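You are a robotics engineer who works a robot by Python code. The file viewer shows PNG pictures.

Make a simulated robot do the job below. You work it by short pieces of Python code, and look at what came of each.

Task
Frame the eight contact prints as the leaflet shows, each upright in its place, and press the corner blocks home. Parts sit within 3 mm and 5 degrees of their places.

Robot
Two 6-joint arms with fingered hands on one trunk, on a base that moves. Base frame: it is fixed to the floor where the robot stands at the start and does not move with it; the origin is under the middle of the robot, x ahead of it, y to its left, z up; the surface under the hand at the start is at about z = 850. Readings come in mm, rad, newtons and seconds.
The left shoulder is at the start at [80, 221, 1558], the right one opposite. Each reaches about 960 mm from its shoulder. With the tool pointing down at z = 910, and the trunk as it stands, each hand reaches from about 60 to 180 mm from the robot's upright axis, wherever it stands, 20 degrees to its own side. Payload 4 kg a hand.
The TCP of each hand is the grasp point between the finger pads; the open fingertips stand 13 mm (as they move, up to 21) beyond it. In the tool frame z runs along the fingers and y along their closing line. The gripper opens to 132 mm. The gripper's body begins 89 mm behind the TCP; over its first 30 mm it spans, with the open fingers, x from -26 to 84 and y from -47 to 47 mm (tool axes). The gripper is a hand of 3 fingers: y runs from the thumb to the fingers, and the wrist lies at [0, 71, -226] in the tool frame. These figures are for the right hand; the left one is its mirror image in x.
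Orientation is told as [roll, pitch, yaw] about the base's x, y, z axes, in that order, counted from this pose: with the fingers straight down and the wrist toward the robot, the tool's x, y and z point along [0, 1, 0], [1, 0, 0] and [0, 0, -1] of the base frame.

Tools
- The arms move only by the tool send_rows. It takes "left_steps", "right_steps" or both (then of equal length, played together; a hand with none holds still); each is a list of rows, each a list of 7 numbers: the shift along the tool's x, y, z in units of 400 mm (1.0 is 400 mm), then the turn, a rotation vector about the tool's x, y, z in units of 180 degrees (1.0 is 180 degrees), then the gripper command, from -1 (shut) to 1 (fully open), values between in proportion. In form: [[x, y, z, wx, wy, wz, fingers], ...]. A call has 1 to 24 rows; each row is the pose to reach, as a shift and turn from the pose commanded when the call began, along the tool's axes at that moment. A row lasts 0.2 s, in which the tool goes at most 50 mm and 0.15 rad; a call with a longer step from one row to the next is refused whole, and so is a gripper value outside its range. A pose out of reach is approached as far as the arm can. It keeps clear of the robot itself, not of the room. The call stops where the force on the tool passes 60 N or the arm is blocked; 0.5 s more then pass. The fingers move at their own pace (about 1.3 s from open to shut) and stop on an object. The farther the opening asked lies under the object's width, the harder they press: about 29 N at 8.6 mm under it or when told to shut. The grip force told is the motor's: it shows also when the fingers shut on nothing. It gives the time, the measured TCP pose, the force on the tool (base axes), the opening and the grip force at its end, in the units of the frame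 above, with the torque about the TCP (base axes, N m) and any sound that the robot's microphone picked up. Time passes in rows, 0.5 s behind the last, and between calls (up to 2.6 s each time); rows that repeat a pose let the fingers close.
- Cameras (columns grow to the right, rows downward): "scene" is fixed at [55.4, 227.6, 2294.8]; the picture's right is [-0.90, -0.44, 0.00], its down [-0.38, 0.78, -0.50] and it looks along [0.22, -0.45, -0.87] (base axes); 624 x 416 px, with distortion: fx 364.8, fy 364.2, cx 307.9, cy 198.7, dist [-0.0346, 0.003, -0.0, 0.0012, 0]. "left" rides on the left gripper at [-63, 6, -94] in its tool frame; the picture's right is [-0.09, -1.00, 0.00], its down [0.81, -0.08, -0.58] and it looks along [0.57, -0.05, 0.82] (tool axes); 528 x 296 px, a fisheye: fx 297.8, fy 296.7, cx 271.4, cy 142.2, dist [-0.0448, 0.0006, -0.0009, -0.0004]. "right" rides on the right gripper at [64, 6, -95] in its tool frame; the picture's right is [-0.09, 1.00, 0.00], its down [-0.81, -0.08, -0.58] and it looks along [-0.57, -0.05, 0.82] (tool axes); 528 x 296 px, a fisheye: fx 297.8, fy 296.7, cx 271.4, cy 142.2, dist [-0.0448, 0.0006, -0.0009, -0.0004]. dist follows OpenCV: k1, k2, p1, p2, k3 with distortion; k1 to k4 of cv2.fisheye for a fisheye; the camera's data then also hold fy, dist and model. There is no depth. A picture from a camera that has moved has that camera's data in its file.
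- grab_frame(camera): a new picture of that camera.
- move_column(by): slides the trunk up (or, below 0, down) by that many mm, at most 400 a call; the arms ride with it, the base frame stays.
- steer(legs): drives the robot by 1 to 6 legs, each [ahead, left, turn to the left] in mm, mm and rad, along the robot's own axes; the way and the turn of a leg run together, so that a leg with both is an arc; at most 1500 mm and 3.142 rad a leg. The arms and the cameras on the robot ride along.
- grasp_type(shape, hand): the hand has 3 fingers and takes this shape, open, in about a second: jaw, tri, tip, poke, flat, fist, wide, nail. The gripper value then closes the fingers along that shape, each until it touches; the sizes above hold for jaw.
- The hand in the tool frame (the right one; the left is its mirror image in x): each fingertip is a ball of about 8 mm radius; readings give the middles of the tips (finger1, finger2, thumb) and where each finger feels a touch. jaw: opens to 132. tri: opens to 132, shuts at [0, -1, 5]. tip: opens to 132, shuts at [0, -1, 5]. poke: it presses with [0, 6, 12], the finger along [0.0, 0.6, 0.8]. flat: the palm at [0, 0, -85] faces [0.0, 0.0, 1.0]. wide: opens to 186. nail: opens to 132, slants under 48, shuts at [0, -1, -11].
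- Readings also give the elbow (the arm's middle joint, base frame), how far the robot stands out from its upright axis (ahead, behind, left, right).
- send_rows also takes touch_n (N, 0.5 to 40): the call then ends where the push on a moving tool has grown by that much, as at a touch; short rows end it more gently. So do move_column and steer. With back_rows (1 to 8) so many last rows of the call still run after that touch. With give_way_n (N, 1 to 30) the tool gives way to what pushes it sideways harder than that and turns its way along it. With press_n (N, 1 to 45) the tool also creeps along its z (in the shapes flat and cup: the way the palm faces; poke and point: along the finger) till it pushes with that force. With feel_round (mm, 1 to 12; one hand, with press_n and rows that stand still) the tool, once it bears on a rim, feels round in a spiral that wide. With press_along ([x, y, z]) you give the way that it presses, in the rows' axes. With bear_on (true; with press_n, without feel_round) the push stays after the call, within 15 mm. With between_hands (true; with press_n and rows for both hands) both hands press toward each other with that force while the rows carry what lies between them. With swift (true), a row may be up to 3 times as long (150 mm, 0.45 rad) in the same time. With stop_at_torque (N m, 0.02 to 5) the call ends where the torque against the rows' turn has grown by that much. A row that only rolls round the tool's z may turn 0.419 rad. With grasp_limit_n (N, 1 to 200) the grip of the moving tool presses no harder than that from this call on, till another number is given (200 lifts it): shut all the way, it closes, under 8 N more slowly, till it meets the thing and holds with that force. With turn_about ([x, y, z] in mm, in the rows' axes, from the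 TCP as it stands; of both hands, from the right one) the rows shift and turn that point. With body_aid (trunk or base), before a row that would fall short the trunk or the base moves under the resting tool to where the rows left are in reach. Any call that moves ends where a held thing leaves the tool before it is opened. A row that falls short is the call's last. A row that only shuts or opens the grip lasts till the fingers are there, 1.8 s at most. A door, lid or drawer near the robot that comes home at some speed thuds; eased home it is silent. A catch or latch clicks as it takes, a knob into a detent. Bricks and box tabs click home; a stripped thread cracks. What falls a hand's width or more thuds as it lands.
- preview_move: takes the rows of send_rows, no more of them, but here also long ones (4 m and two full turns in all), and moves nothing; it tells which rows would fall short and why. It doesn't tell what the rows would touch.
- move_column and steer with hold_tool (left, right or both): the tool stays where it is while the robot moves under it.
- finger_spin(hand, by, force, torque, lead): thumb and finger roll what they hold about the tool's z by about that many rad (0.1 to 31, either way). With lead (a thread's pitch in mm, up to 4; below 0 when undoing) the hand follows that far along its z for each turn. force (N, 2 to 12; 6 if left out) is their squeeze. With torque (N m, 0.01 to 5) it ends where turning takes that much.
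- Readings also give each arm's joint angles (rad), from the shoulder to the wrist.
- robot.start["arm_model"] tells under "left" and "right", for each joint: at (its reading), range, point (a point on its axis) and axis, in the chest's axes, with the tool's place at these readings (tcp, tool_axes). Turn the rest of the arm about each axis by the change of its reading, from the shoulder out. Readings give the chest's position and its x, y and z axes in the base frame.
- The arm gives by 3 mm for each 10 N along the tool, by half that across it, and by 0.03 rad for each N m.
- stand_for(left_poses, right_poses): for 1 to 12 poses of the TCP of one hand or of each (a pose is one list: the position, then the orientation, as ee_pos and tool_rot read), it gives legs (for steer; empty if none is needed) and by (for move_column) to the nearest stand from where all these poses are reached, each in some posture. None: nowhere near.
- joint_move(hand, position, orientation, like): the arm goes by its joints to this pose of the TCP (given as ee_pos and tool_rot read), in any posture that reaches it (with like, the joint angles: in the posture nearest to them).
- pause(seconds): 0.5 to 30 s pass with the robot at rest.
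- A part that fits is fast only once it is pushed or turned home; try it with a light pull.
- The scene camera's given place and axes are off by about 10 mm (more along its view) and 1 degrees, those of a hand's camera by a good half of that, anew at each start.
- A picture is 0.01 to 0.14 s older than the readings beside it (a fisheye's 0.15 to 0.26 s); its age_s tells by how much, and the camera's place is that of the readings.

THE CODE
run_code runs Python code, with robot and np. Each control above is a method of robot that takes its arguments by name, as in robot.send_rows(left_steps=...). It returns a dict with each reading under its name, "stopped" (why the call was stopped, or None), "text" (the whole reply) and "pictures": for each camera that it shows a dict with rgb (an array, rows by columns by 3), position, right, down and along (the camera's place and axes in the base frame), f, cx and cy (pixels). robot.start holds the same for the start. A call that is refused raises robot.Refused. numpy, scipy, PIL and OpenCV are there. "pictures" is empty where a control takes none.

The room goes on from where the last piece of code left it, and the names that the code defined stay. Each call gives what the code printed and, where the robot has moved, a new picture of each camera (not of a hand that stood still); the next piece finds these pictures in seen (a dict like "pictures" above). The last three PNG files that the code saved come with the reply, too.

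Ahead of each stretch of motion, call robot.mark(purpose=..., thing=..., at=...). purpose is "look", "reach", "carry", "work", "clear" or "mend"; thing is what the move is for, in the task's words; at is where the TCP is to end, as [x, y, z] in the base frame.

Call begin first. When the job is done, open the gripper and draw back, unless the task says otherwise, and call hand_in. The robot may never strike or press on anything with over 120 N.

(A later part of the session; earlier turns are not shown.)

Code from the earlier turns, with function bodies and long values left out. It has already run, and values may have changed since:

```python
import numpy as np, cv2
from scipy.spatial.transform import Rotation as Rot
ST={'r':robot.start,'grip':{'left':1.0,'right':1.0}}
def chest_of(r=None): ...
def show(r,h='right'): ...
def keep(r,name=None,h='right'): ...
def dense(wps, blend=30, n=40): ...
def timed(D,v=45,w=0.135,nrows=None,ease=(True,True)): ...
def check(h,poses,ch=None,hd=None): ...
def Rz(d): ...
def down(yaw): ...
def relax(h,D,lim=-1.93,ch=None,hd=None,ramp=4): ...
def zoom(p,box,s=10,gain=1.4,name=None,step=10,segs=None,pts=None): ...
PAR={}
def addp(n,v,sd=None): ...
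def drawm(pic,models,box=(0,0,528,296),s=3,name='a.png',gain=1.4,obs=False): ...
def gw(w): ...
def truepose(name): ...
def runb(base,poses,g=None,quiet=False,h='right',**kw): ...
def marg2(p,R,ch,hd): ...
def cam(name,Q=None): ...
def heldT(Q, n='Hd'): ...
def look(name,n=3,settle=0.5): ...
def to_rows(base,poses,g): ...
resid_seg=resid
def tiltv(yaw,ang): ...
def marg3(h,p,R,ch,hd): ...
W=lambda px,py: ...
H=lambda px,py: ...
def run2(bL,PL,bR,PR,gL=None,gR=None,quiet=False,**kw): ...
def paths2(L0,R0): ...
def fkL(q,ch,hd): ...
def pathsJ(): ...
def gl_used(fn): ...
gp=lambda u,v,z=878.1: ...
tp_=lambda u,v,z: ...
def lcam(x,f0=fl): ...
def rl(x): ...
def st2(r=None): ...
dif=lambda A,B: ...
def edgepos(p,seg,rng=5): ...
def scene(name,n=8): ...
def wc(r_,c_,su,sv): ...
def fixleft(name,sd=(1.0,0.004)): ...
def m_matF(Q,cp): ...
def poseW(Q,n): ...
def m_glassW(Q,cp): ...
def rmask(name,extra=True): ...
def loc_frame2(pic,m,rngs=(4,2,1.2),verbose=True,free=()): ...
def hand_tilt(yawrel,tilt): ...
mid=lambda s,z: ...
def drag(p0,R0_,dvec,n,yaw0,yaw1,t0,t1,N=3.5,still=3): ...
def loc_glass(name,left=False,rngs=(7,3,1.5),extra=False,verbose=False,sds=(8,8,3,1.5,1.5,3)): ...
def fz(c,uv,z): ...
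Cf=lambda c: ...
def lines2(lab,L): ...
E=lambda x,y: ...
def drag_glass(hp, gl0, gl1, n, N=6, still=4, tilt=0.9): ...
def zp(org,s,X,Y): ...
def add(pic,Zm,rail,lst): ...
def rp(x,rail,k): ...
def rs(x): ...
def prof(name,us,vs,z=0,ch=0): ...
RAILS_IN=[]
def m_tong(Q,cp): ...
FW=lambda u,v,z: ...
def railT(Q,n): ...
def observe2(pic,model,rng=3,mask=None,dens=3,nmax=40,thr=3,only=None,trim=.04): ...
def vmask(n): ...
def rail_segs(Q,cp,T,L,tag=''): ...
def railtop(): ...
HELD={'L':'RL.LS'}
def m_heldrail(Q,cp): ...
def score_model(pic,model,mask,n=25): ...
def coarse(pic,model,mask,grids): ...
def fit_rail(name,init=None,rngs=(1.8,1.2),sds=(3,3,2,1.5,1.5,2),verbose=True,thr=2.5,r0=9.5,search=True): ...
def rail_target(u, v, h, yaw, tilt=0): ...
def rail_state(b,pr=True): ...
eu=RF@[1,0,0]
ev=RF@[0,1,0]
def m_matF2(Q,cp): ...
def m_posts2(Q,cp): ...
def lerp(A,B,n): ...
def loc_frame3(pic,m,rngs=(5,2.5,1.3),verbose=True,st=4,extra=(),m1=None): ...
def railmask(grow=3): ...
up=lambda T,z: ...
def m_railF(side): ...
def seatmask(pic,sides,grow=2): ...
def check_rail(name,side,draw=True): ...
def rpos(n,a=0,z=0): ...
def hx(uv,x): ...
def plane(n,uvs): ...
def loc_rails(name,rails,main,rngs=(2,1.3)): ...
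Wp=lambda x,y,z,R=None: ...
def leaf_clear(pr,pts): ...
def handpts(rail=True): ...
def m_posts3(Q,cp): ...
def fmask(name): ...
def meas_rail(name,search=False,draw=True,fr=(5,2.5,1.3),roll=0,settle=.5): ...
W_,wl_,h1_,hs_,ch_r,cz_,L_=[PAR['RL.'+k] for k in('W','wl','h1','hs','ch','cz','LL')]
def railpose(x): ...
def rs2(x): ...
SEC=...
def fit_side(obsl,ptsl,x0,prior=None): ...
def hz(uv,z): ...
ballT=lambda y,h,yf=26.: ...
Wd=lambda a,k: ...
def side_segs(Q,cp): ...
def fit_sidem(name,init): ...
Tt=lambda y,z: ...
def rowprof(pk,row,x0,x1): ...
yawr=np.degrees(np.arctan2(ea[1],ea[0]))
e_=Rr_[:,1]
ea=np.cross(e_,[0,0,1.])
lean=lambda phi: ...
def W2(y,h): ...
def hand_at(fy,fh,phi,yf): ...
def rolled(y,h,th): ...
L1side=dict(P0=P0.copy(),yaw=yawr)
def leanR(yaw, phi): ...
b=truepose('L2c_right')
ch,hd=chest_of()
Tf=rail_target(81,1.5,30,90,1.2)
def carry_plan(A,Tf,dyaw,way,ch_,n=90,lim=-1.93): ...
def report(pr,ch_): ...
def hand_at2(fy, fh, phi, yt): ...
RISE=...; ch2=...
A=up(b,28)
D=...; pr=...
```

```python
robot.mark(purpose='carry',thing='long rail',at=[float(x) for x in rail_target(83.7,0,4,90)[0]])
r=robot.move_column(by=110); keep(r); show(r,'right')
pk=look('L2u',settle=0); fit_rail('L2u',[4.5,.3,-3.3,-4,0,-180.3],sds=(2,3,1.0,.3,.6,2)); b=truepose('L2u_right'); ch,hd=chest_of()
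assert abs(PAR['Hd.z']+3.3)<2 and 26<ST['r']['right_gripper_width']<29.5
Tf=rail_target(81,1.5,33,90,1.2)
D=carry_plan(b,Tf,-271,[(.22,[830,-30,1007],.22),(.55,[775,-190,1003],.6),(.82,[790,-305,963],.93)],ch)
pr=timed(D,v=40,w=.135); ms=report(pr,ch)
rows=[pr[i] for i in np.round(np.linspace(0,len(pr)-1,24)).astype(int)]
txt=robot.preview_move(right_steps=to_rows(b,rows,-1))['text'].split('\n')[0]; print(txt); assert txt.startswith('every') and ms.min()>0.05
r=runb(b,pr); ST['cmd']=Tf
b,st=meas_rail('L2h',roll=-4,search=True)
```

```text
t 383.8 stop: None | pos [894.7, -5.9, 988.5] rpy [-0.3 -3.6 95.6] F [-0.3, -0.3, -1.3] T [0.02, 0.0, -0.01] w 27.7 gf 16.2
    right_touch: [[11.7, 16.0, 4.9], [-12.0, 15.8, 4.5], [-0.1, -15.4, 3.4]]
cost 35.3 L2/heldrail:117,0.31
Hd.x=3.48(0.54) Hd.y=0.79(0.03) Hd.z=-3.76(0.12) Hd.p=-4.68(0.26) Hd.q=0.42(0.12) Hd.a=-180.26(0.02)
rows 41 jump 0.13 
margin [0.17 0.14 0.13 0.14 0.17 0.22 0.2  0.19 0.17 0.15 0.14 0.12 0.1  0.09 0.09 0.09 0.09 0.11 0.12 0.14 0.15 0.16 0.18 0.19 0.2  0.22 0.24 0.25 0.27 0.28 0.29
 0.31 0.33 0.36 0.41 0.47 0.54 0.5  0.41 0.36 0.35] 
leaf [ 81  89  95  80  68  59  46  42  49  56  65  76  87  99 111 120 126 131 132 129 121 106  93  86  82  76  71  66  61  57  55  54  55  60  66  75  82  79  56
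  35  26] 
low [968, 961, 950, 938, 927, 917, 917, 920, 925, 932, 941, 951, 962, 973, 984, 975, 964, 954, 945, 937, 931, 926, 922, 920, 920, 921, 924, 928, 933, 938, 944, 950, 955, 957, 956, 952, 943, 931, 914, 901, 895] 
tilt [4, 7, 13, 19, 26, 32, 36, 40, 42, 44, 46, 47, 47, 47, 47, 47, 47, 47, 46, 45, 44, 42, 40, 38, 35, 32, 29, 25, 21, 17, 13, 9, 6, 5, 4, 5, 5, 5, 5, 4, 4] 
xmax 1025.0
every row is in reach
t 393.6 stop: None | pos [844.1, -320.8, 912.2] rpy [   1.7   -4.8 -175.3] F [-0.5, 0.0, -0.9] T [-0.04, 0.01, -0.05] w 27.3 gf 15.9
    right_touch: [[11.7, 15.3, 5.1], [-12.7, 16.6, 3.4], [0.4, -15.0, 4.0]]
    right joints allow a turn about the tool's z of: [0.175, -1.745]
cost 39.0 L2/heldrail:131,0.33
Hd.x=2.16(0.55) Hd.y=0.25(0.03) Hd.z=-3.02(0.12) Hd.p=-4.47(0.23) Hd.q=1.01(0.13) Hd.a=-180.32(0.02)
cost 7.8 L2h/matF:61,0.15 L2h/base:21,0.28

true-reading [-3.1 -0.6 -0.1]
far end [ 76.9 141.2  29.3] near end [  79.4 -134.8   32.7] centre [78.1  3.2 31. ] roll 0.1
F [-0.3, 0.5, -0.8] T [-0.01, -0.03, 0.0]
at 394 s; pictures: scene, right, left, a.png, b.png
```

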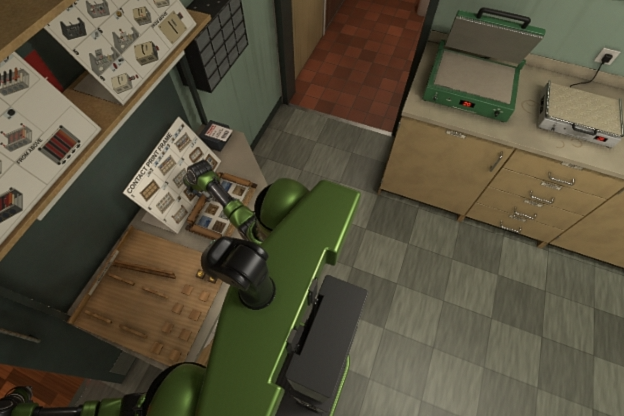

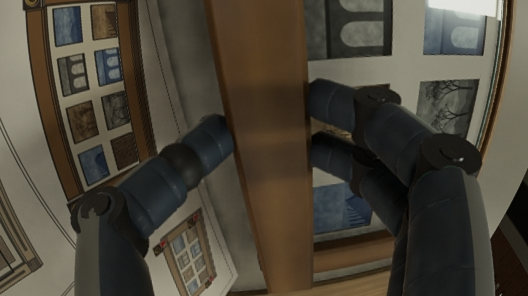

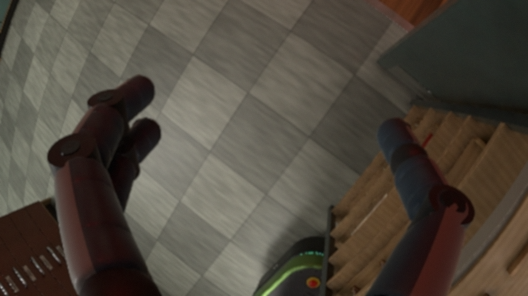

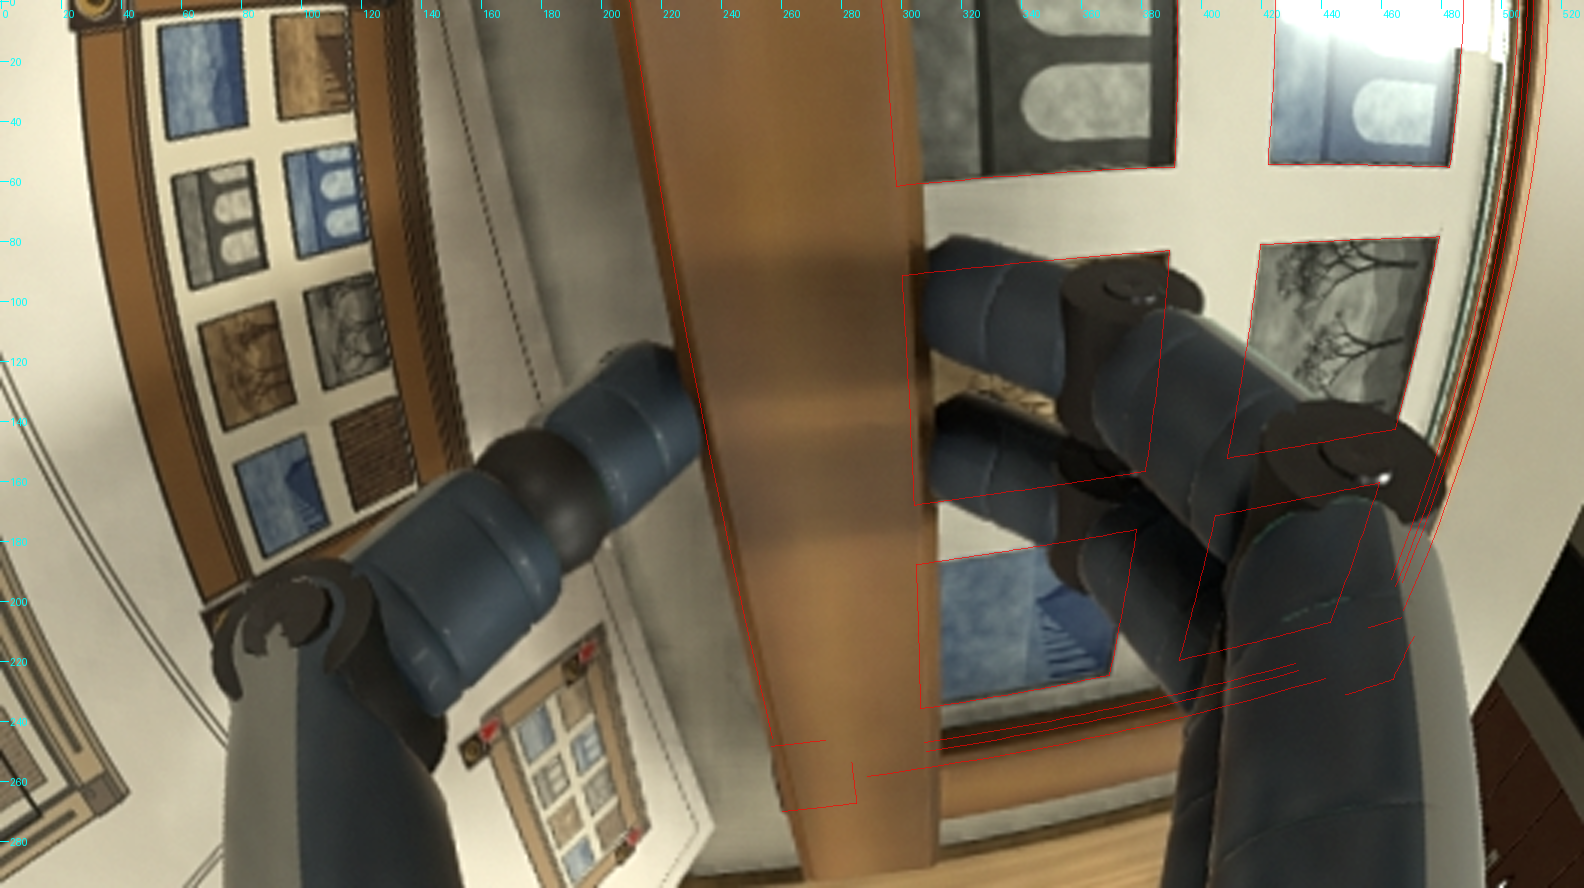

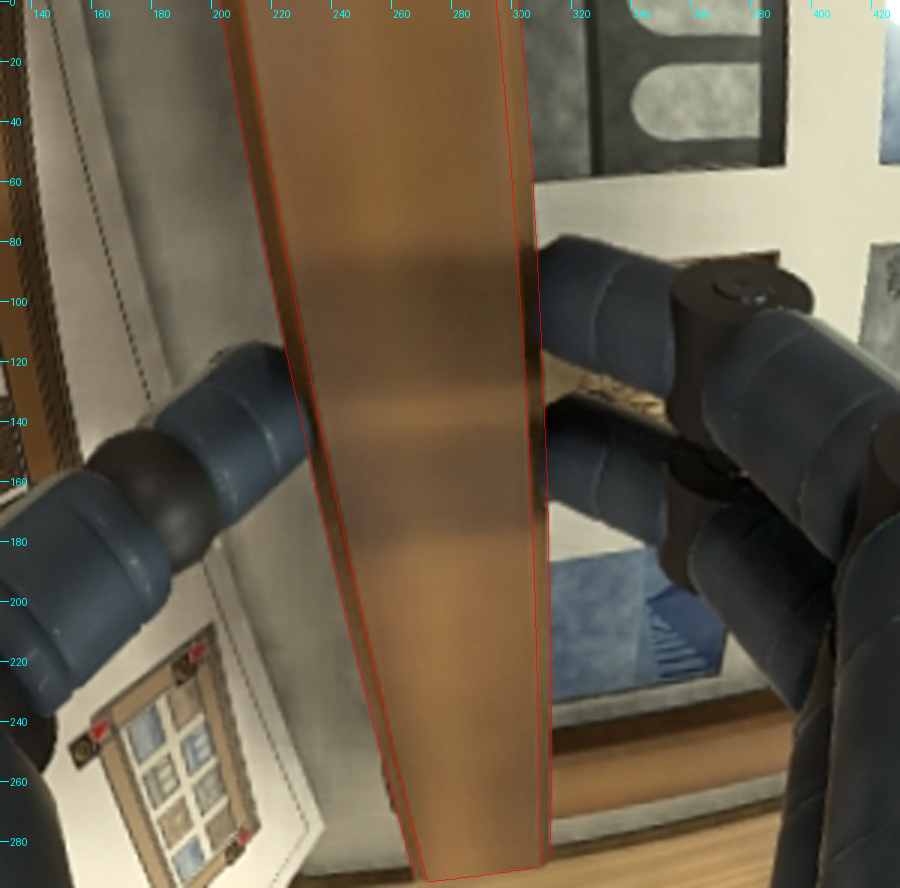

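```python
addp('RL.LL',138.35,.05)
def meas_rail2(name,x0,z0,roll,new=True,draw=True,fr=(4,2,1.3),settle=.5,search=False,q0=None):
    if new: look(name,settle=settle)
    pic=name+'_right'; ini=[PAR['Hd.'+k] for k in 'xyzpqa']; ini[0]=x0; ini[2]=z0; ini[3]=roll
    if q0 is not None: ini[4]=q0
    fit_rail(name,ini,sds=(.3,1,.3,.2,1,1),search=search)
    sm=seatmask(pic,RAILS_IN,2); fm=fmask(name)
    b=loc_frame3(pic,fm|railmask(2)|sm,rngs=fr,m1=fm|railmask(0)|sm); st=rail_state(b)
    if new: print('F',ST['r']['right_contact_force'],'T',ST['r']['right_wrist_torque'])
    if draw:
        drawm(pic,['matF','tong','post','base'],name='a.png'); drawm(name+'_tool',['heldrail'],box=(230,200,340,296),s=9,name='b.png')
    return b,st
for n in ('L2c','L2u'): fit_rail(n,[5.3,.5,-3,-4.2,.3,-180.3],sds=(.3,1,.3,.2,1,1),search=False); print(resid_seg(n+'_tool','heldrail')['et1'] if 'et1' in resid_seg(n+'_tool','heldrail') else None)
b,st=meas_rail2('L2h',5.3,-3,-4.2,new=False,draw=False,q0=.6)
T=rail_target(83.8,-2.2,8.3,90,1.45)
D=dense([b,up(T,12),T],8); pr=timed(D,v=7,w=.05); print(len(pr),leaf_clear(pr,handpts()))
r=runb(b,pr+[T],touch_n=4); ST['cmd']=T
b,st=meas_rail2('L2l',5.3,-3,-4.2)
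```

```text
cost 27.0 L2/heldrail:104,0.23
Hd.x=5.16(0.26) Hd.y=0.73(0.03) Hd.z=-3.53(0.12) Hd.p=-4.45(0.19) Hd.q=0.36(0.09) Hd.a=-180.38(0.02)
(8, -1.87, 1.4)
cost 32.7 L2/heldrail:108,0.29
Hd.x=5.11(0.27) Hd.y=0.74(0.02) Hd.z=-3.57(0.12) Hd.p=-4.45(0.19) Hd.q=0.69(0.09) Hd.a=-180.27(0.02)
(5, -2.62, 0.72)
cost 33.7 L2/heldrail:113,0.36
Hd.x=5.30(0.30) Hd.y=0.28(0.03) Hd.z=-3.05(0.13) Hd.p=-4.50(0.19) Hd.q=0.80(0.14) Hd.a=-180.29(0.03)
cost 6.9 L2h/matF:61,0.14 L2h/base:21,0.24

true-reading [-3.1 -0.6 -0.1]
far end [ 76.9 138.3  28.9] near end [  79.3 -138.3   33.4] centre [78.1 -0.  31.1] roll 0.1
6 [26 22 17 14 13 12]
t 396.1 stop: None | pos [852.2, -323.4, 889.3] rpy [   2.    -4.3 -176.5] F [0.2, -0.2, -1.7] T [0.0, 0.01, -0.01] w 27.9 gf 15.6
    right_touch: [[10.4, 15.2, 3.5], [-11.7, 16.1, 3.2], [-1.0, -16.2, 4.2]]
    right joints allow a turn about the tool's z of: [0.175, -1.396]
cost 31.3 L2/heldrail:124,0.27
Hd.x=4.82(0.27) Hd.y=-0.26(0.03) Hd.z=-2.96(0.12) Hd.p=-4.31(0.19) Hd.q=0.62(0.09) Hd.a=-180.59(0.02)
cost 3.9 L2l/matF:40,0.14 L2l/tong:3,0.25

true-reading [0.5 0.6 0.3]
far end [ 90.1 136.3   5.2] near end [  89.7 -140.4   11.6] centre [89.9 -2.1  8.4] roll 0.3
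F [0.6, -0.1, -1.1] T [0.0, 0.0, -0.03]
at 397 s; pictures: scene, right, a.png, b.png
```

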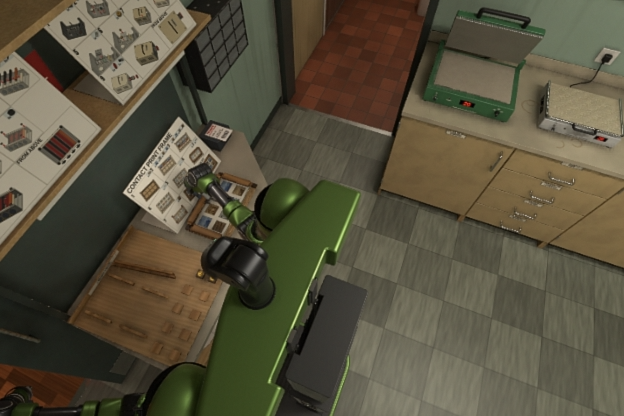

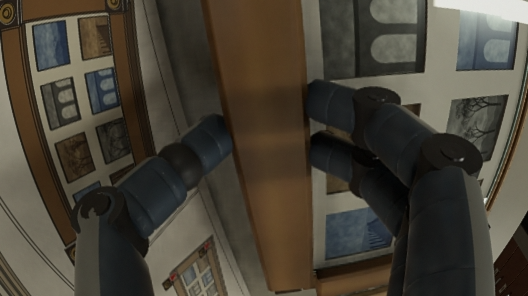

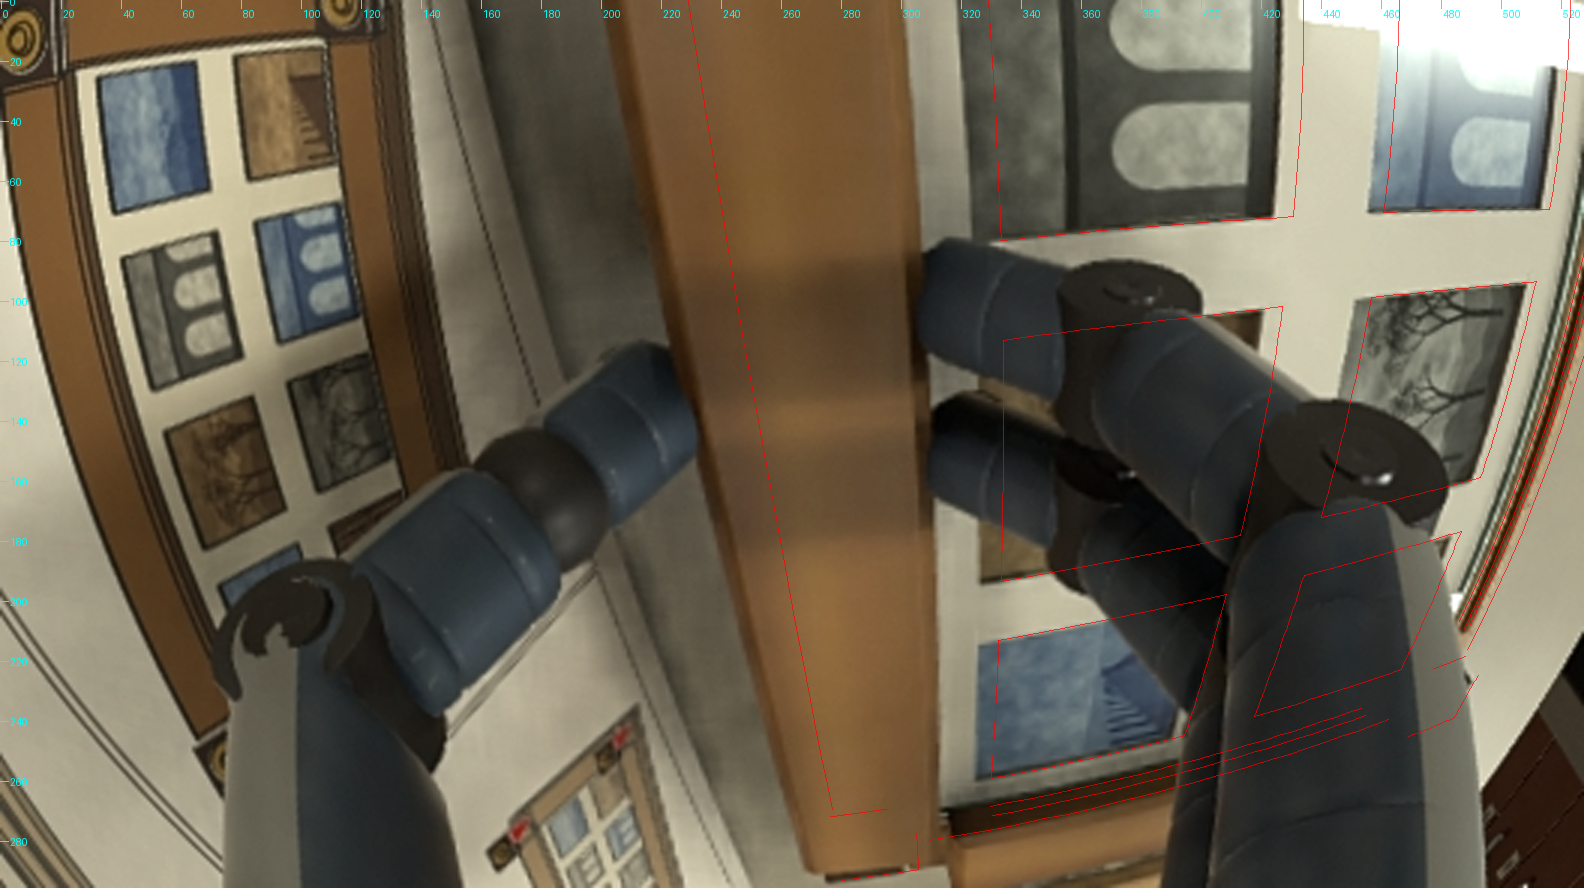

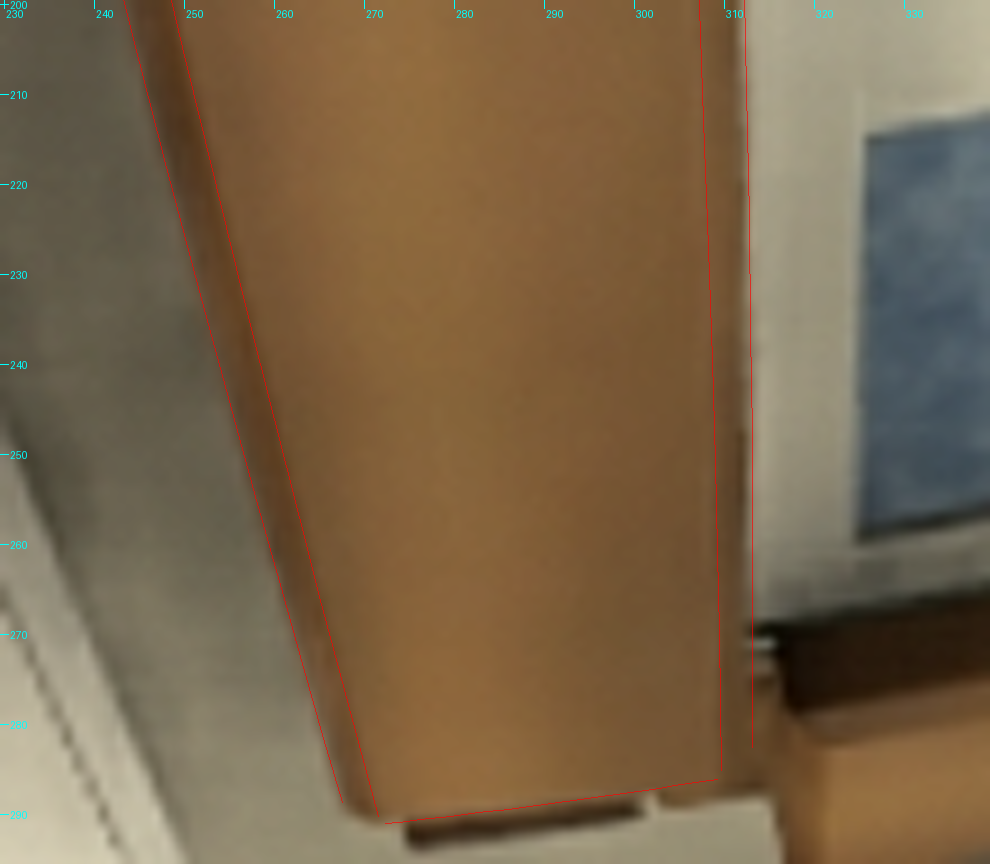

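```python
_lf3=loc_frame3
def loc_frame3(pic,m,rngs=(5,2.5,1.3),verbose=True,st=4,extra=(),m1=None):
    for k in 'xyz': PAR[pic+'.t'+k]=0; PAR[pic+'.r'+k]=0
    coarse(pic,'matF',m,{pic+'.tx':np.arange(-6,4.1,.8),pic+'.ty':np.arange(-4,5.1,.8)})
    return _lf3(pic,m,rngs=(2.5,1.8,1.3),verbose=verbose,st=st,extra=extra,m1=m1)
b,st=meas_rail2('L2l',5.3,-3,-4.2,new=False)
print(resid_seg('L2l_right','matF'),resid_seg('L2l_right','post'),resid_seg('L2l_right','base'),[round(float(PAR['L2l_right.r'+k]),4) for k in 'xyz'])
drawm('L2l_right',['matF','tong','post','base','Pleft'],box=(230,200,400,296),s=9,name='b.png')
```

```text
cost 32.1 L2/heldrail:124,0.28
Hd.x=4.81(0.27) Hd.y=-0.27(0.03) Hd.z=-2.98(0.12) Hd.p=-4.28(0.19) Hd.q=0.60(0.09) Hd.a=-180.59(0.02)
cost 9.2 L2l/matF:78,0.14 L2l/base:2,0.96

true-reading [-3.9  0.3  0.4]
far end [ 86.  136.3   5.3] near end [  85.2 -140.3   11.6] centre [85.6 -2.   8.5] roll 0.1
{'w00f': (9, 0.09, 0.14), 'w00n': (2, 0.14, 0.05), 'w00l': (9, 0.01, 0.11), 'w00r': (4, 0.08, 0.07), 'w01f': (2, -0.14, 0.03), 'w01l': (1, -0.01, 0.0), 'w02f': (6, 0.01, 0.08), 'w02n': (6, 0.01, 0.03), 'w02l': (7, 0.03, 0.08), 'w11f': (1, 0.0, 0.0), 'w11n': (4, -0.09, 0.05), 'w11r': (9, 0.08, 0.07), 'w12f': (3, -0.02, 0.03), 'w12n': (6, -0.04, 0.13), 'w12l': (9, 0.04, 0.06)} {} {'bn': (2, 0.96, 0.0)} [0.0003, -0.0014, -0.0001]
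at 397 s; pictures: a.png, b.png
```

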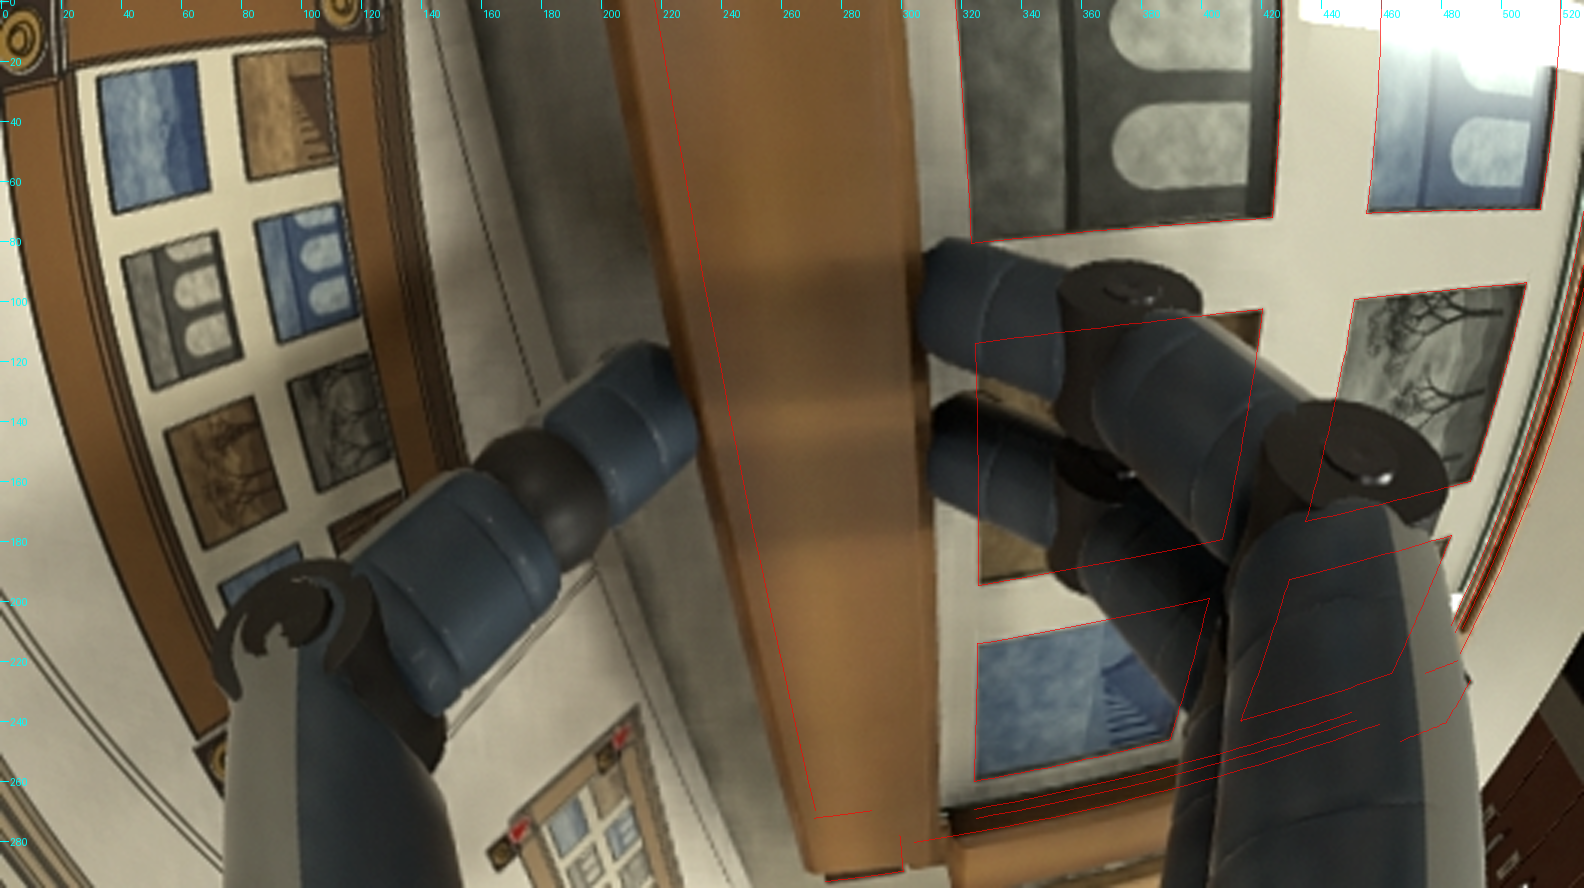

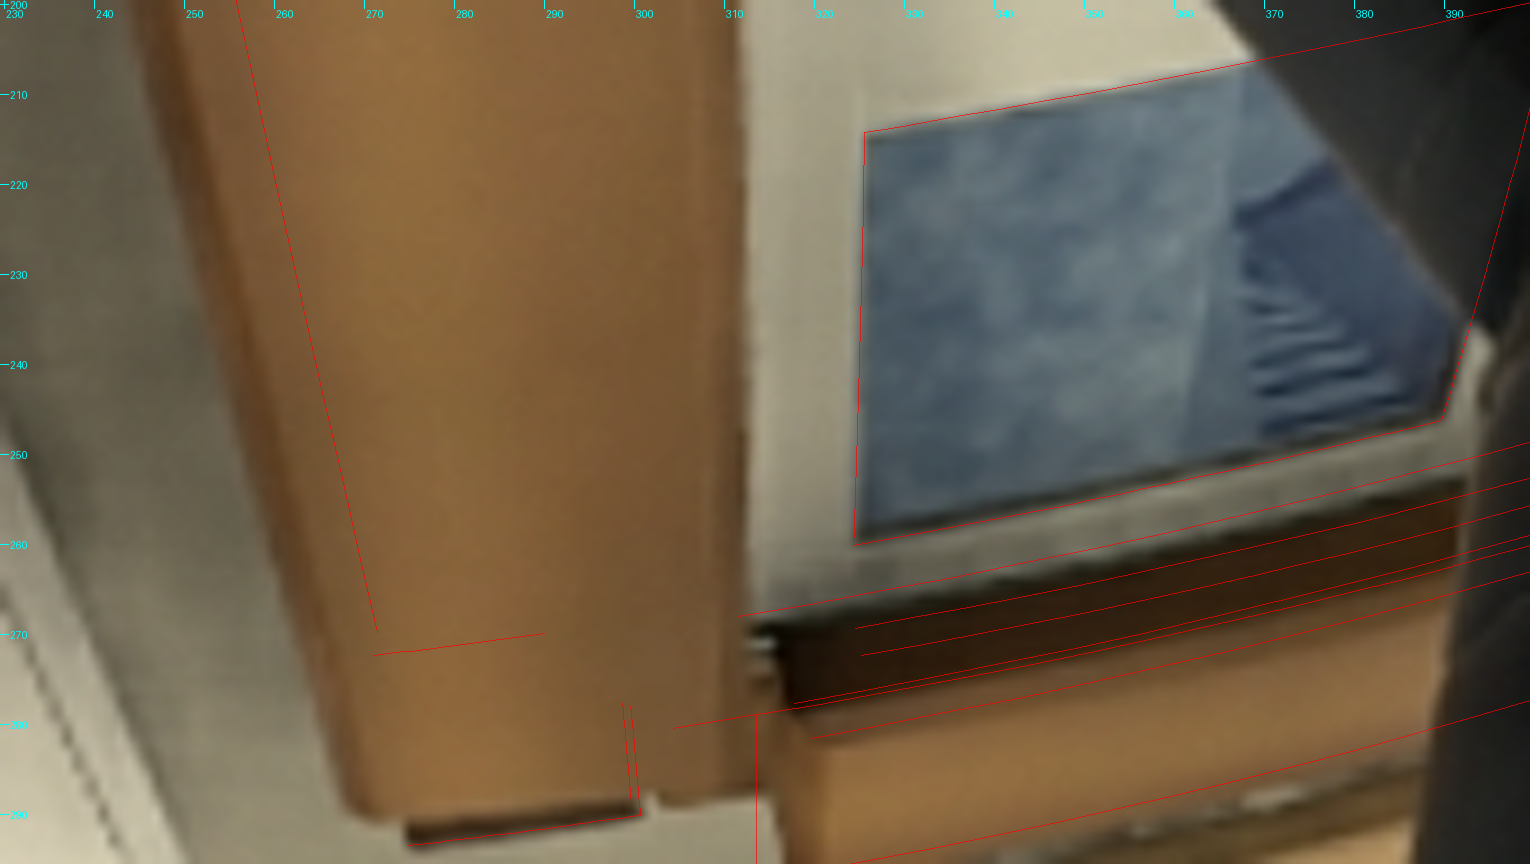

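```python
T0=rail_target(83.8,-1.5,8.6,90,1.4); T=rail_target(83.8,1.6,8.4,90,1.4)
pr=lerp(b,T0,2)+lerp(T0,T,3)+[T,T,T]
r=runb(b,pr); ST['cmd']=T
b,st=meas_rail2('L2p',5.0,-3,-4.2,draw=False)
drawm('L2p_right',['matF','post'],box=(230,200,400,296),s=9,name='b.png')
```

```text
t 398.2 stop: None | pos [850.4, -321.5, 889.0] rpy [   2.    -4.3 -175.9] F [0.1, -3.0, -1.8] T [-0.02, -0.02, -0.01] w 27.9 gf 15.7
    right_touch: [[10.8, 14.6, 4.0], [-11.8, 16.0, 3.9], [0.0, -15.3, 4.2]]
    right joints allow a turn about the tool's z of: [0.175, -1.571]
cost 28.1 L2/heldrail:125,0.29
Hd.x=5.00(0.30) Hd.y=-0.26(0.03) Hd.z=-3.03(0.11) Hd.p=-4.32(0.19) Hd.q=0.06(0.12) Hd.a=-180.66(0.02)
cost 10.7 L2p/matF:79,0.14 L2p/base:3,0.84

true-reading [-4.   0.8  0.3]
far end [ 82.9 138.4   3.8] near end [  85.2 -138.1   12.9] centre [84.1  0.2  8.3] roll 0.1
F [-0.6, -2.5, -0.8] T [-0.02, -0.01, 0.02]
at 399 s; pictures: scene, b.png
```

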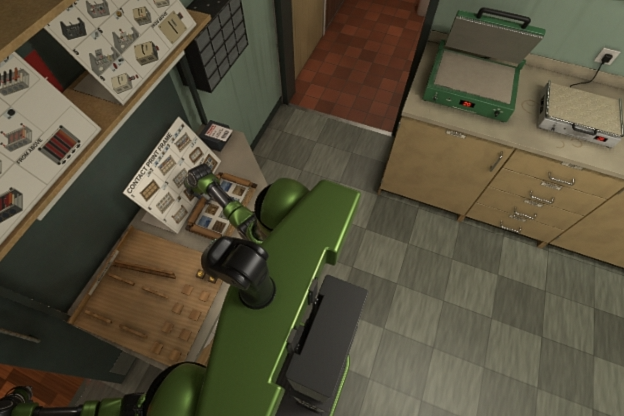

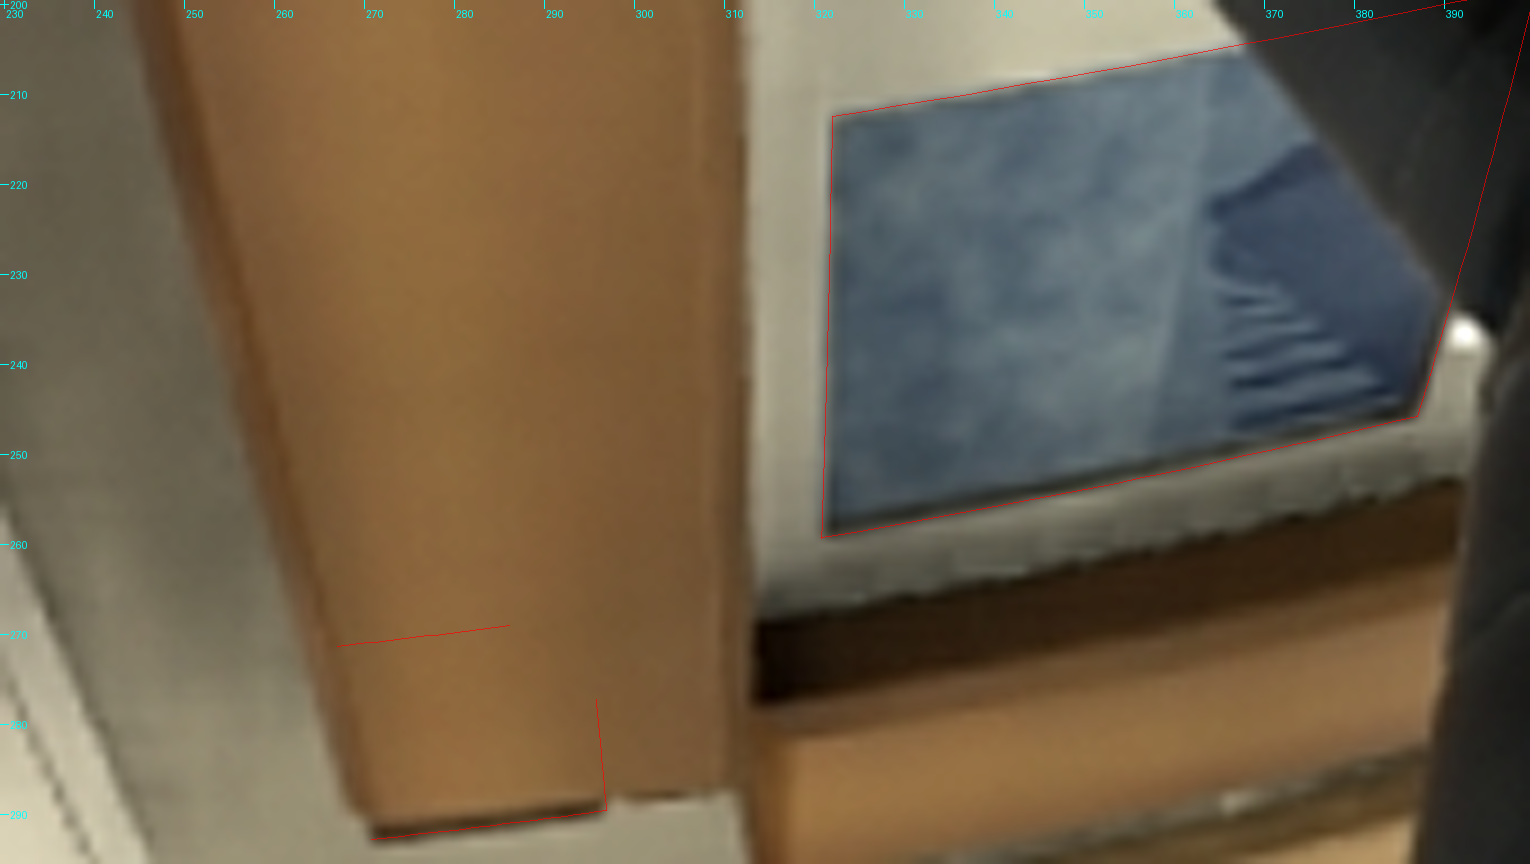

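```python
T=rail_target(83.8,0.2,6.2,90,0.45)
pr=lerp(b,T,4)+[T,T]
r=runb(b,pr); ST['cmd']=T
b,st=meas_rail2('L2m',5.0,-3,-4.2,draw=False)
drawm('L2m_right',['matF','post'],box=(230,200,400,296),s=9,name='b.png')
```

```text
t 400.0 stop: None | pos [848.3, -320.1, 886.5] rpy [   0.9   -4.3 -176.2] F [0.3, -4.1, -1.5] T [-0.03, 0.0, 0.0] w 27.9 gf 16.0
    right_touch: [[10.4, 14.4, 4.5], [-12.0, 16.2, 4.1], [0.9, -16.3, 4.6]]
    right joints allow a turn about the tool's z of: [0.175, -1.396]
cost 36.1 L2/heldrail:128,0.33
Hd.x=4.72(0.27) Hd.y=-0.29(0.03) Hd.z=-3.07(0.12) Hd.p=-4.38(0.19) Hd.q=-0.06(0.09) Hd.a=-180.59(0.02)
cost 8.1 L2m/matF:80,0.14 L2m/base:2,0.70

true-reading [-2.8 -0.6  1. ]
far end [ 82.9 139.1   4.4] near end [  82.8 -137.5    8.7] centre [82.9  0.8  6.6] roll -0.1
F [0.7, -3.3, -0.4] T [0.0, 0.02, 0.04]
at 401 s; pictures: scene, b.png
```

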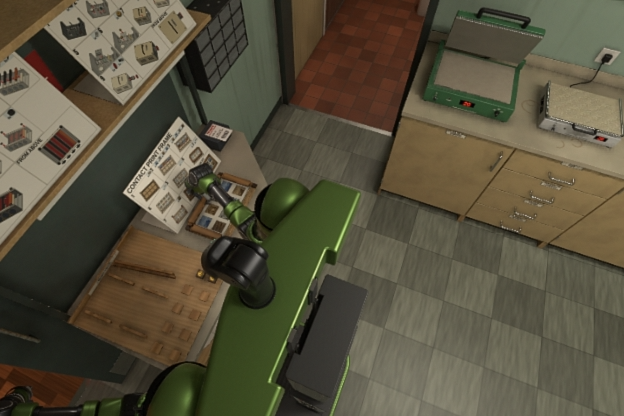

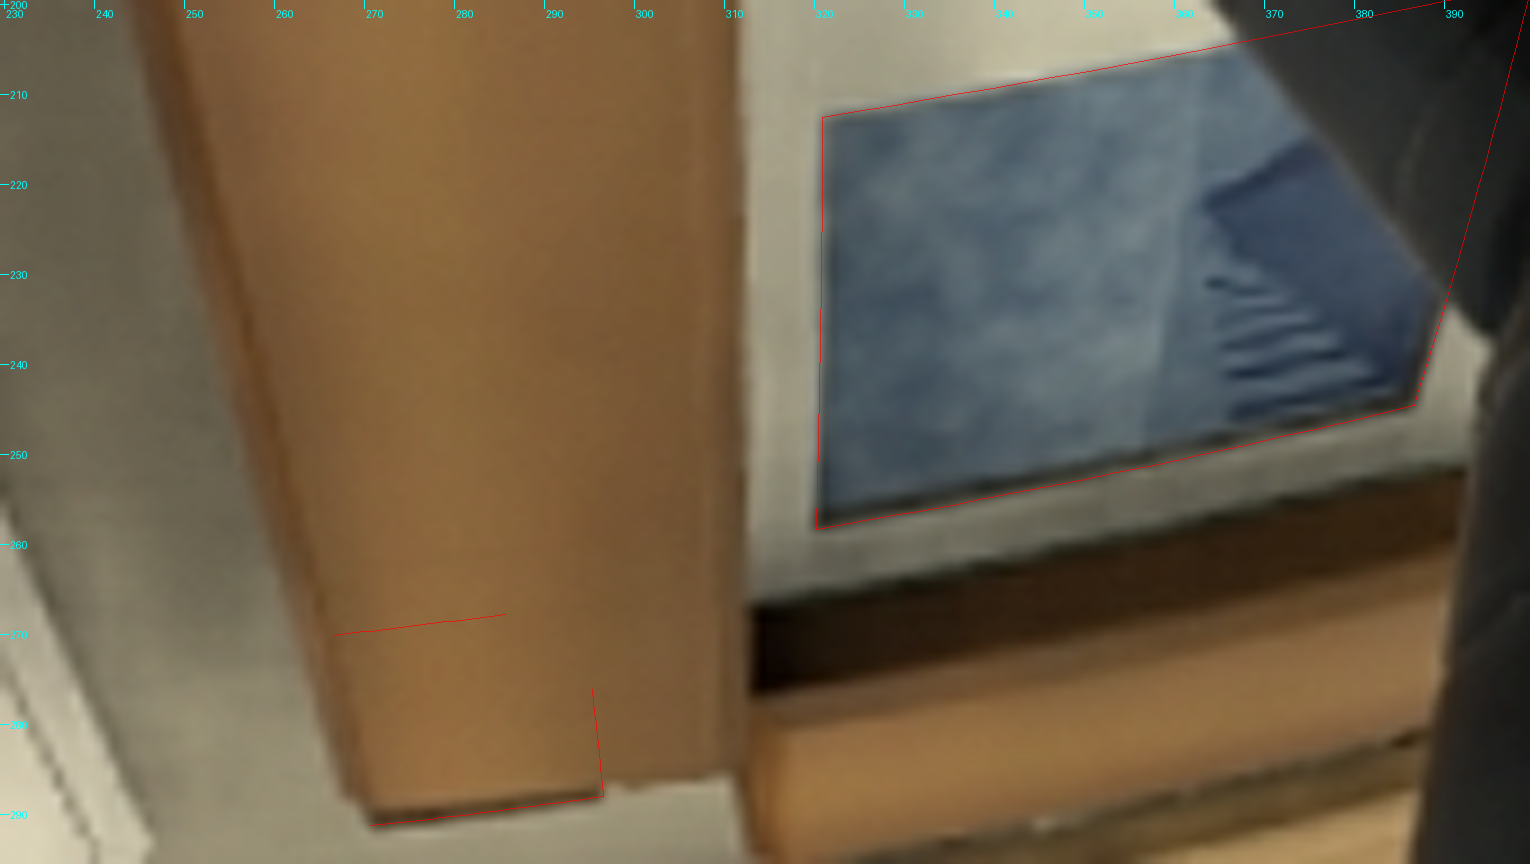

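```python
c=(b[0]+eu*.5-ev*.6,b[1])
r=runb(b,[c,c],quiet=True)
robot.mark(purpose='clear',thing='long rail',at=[float(x) for x in c[0]+[-12,0,48]])
bk=lambda z,du=0:(c[0]+np.array([0,0,z])-eu*du,c[1])
r=runb(c,[c,bk(.7),bk(1.5),bk(8),bk(20,1),bk(36,5),bk(48,12)],g=[gw(36)]+[gw(40)]*6); ST['cmd']=bk(48,12)
RAILS_IN.append('far'); look('L2r'); b=check_rail('L2r','far')
```

```text
t 404.2 stop: None | pos [838.3, -321.0, 935.8] rpy [   0.8   -4.4 -176.3] F [0.4, -0.1, -0.7] T [0.02, 0.01, 0.04] w 40.6 gf 0.0
    right joints allow a turn about the tool's z of: [0.175, -2.094]
cost 15.8 L2r/matF:96,0.16 L2r/post:19,0.07 L2r/base:20,0.13 L2r/tong:2,0.62

true-reading [-3.5  0.3 -0.7]
cost 22.0 L2r/Pfar:140,0.23
Pfar.u=83.67(0.11) Pfar.v=2.45(0.53) Pfar.z=-0.78(0.25) Pfar.p=-0.36(0.35) Pfar.q=-0.08(0.25) Pfar.a=89.87(0.04)
at 405 s; pictures: scene, right, a.png
```

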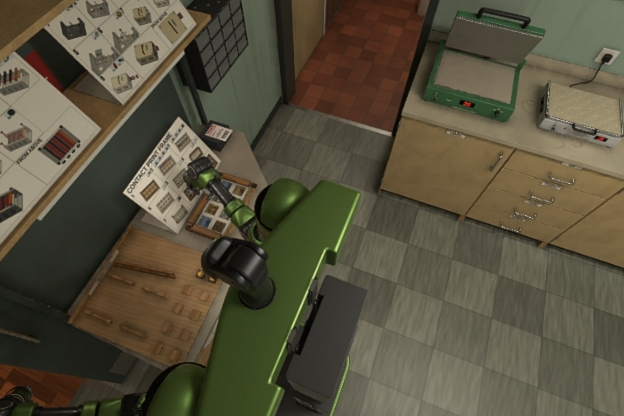

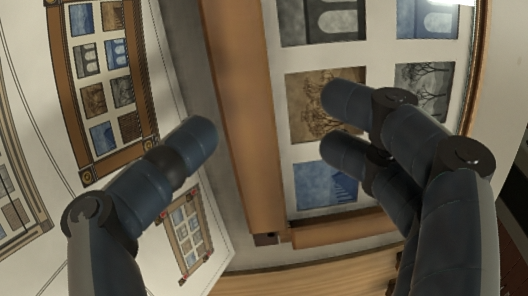

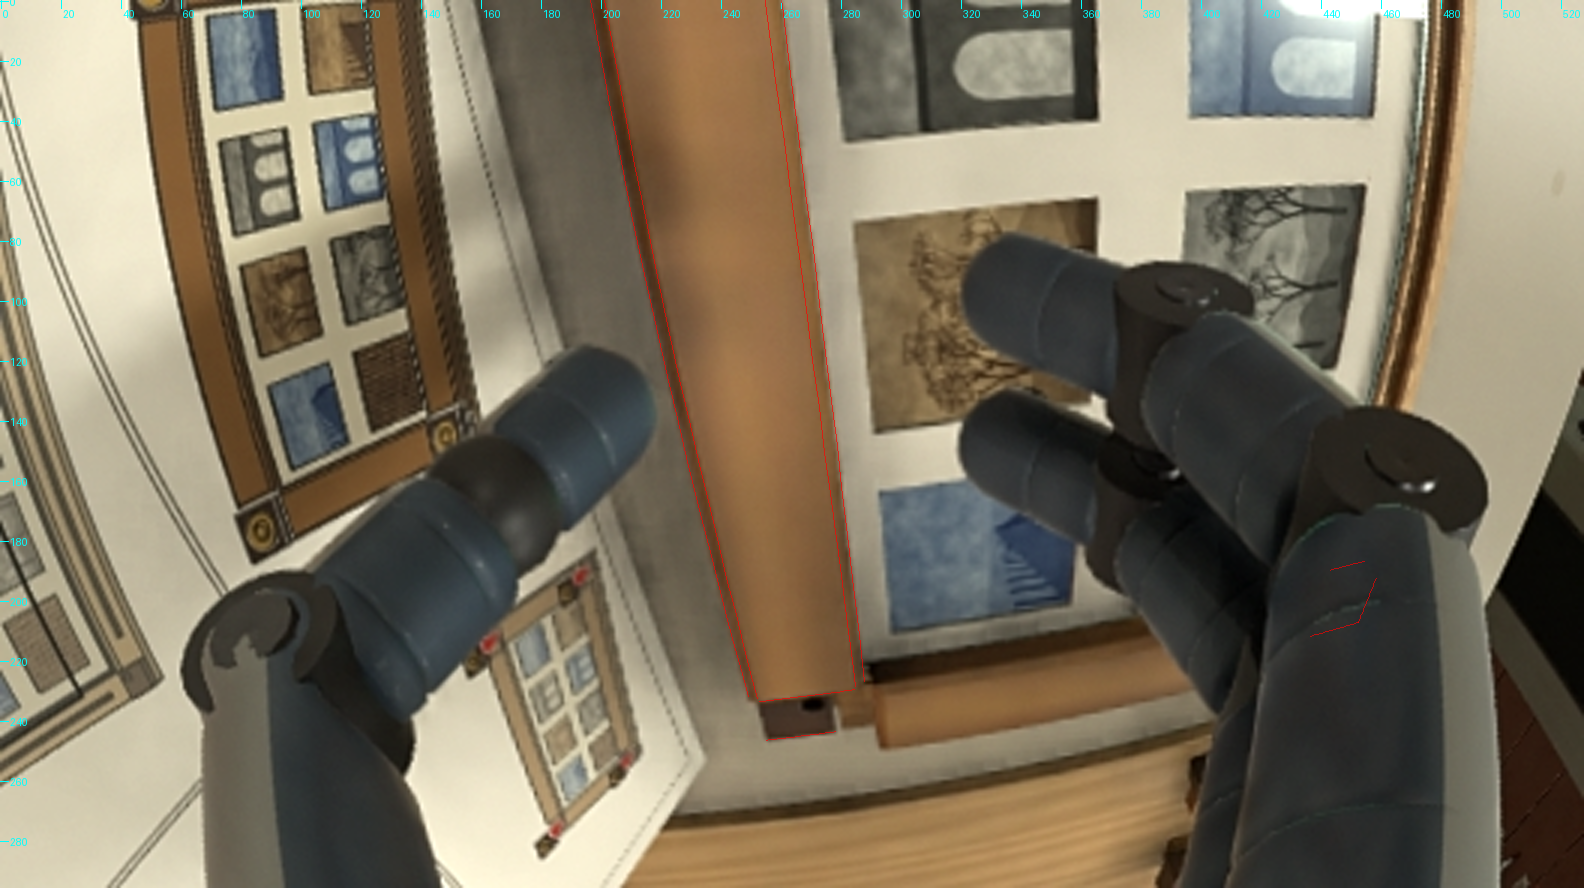

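```python
ch,hd=chest_of(); Hh=hand_at2(2.6,29.6+27,-20,17.3); Hup=up(Hh,110)
robot.mark(purpose='mend',thing='long rail',at=[float(x) for x in hand_at2(-2,28.2,-20,12.7)[0]])
D=carry_plan(b,Hup,99.5,[(.3,[815,-220,975],.25),(.7,[850,-40,1020],.75)],ch,n=60)
pr=timed(D,v=44,w=.135); ms,j=check('right',pr); print(len(pr),ms.round(2),leaf_clear(pr,handpts(False)),Hh[0])
txt=robot.preview_move(right_steps=to_rows(b,pr,0))['text'].split('\n')[0]; print(txt); assert txt.startswith('every') and ms.min()>0.05
r=runb(b,pr,g=gw(19))
r=robot.move_column(by=-110); keep(r); show(r,'right'); ST['cmd']=Hh
pk=look('L1o'); b=truepose('L1o_right'); print(ST['r']['right_fingertips'])
Wr=lambda a,k:L1side['P0']+ea*a+e_*(-SEC[k][1])+np.array([0,0,SEC[k][0]+W_])
segs=[(Wr(-128.6,k),Wr(128.6,k)) for k in('to','top','sh','lb','bi')]
zoom(cam('L1o_right'),(0,0,528,296),s=3,gain=1.7,name='a.png',step=20,segs=segs)
```

```text
16 [0.36 0.41 0.47 0.52 0.47 0.42 0.38 0.34 0.31 0.28 0.26 0.25 0.24 0.25 0.26 0.27] [ 52  60  69  75  79  75  70  66  65  81  70  65  79  97 113 121] [905.63  60.17 914.74]
every row is in reach
t 408.4 stop: None | pos [909.2, 58.9, 1026.7] rpy [ -0.3  20.  -76.9] F [1.0, 0.2, -0.3] T [-0.03, 0.03, 0.02] w 19.1 gf 0.2
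    right joints allow a turn about the tool's z of: [1.396, -0.349]
t 410.4 stop: None | pos [909.8, 59.4, 917.8] rpy [ -0.3  20.  -76.9] F [0.2, -0.8, 0.0] T [-0.03, 0.01, 0.01] w 19.1 gf 0.0
[[12.3, 17.3, 4.7], [-12.5, 17.1, 4.9], [-0.3, -18.9, 3.6]]
at 411 s; pictures: scene, right, left, a.png
```

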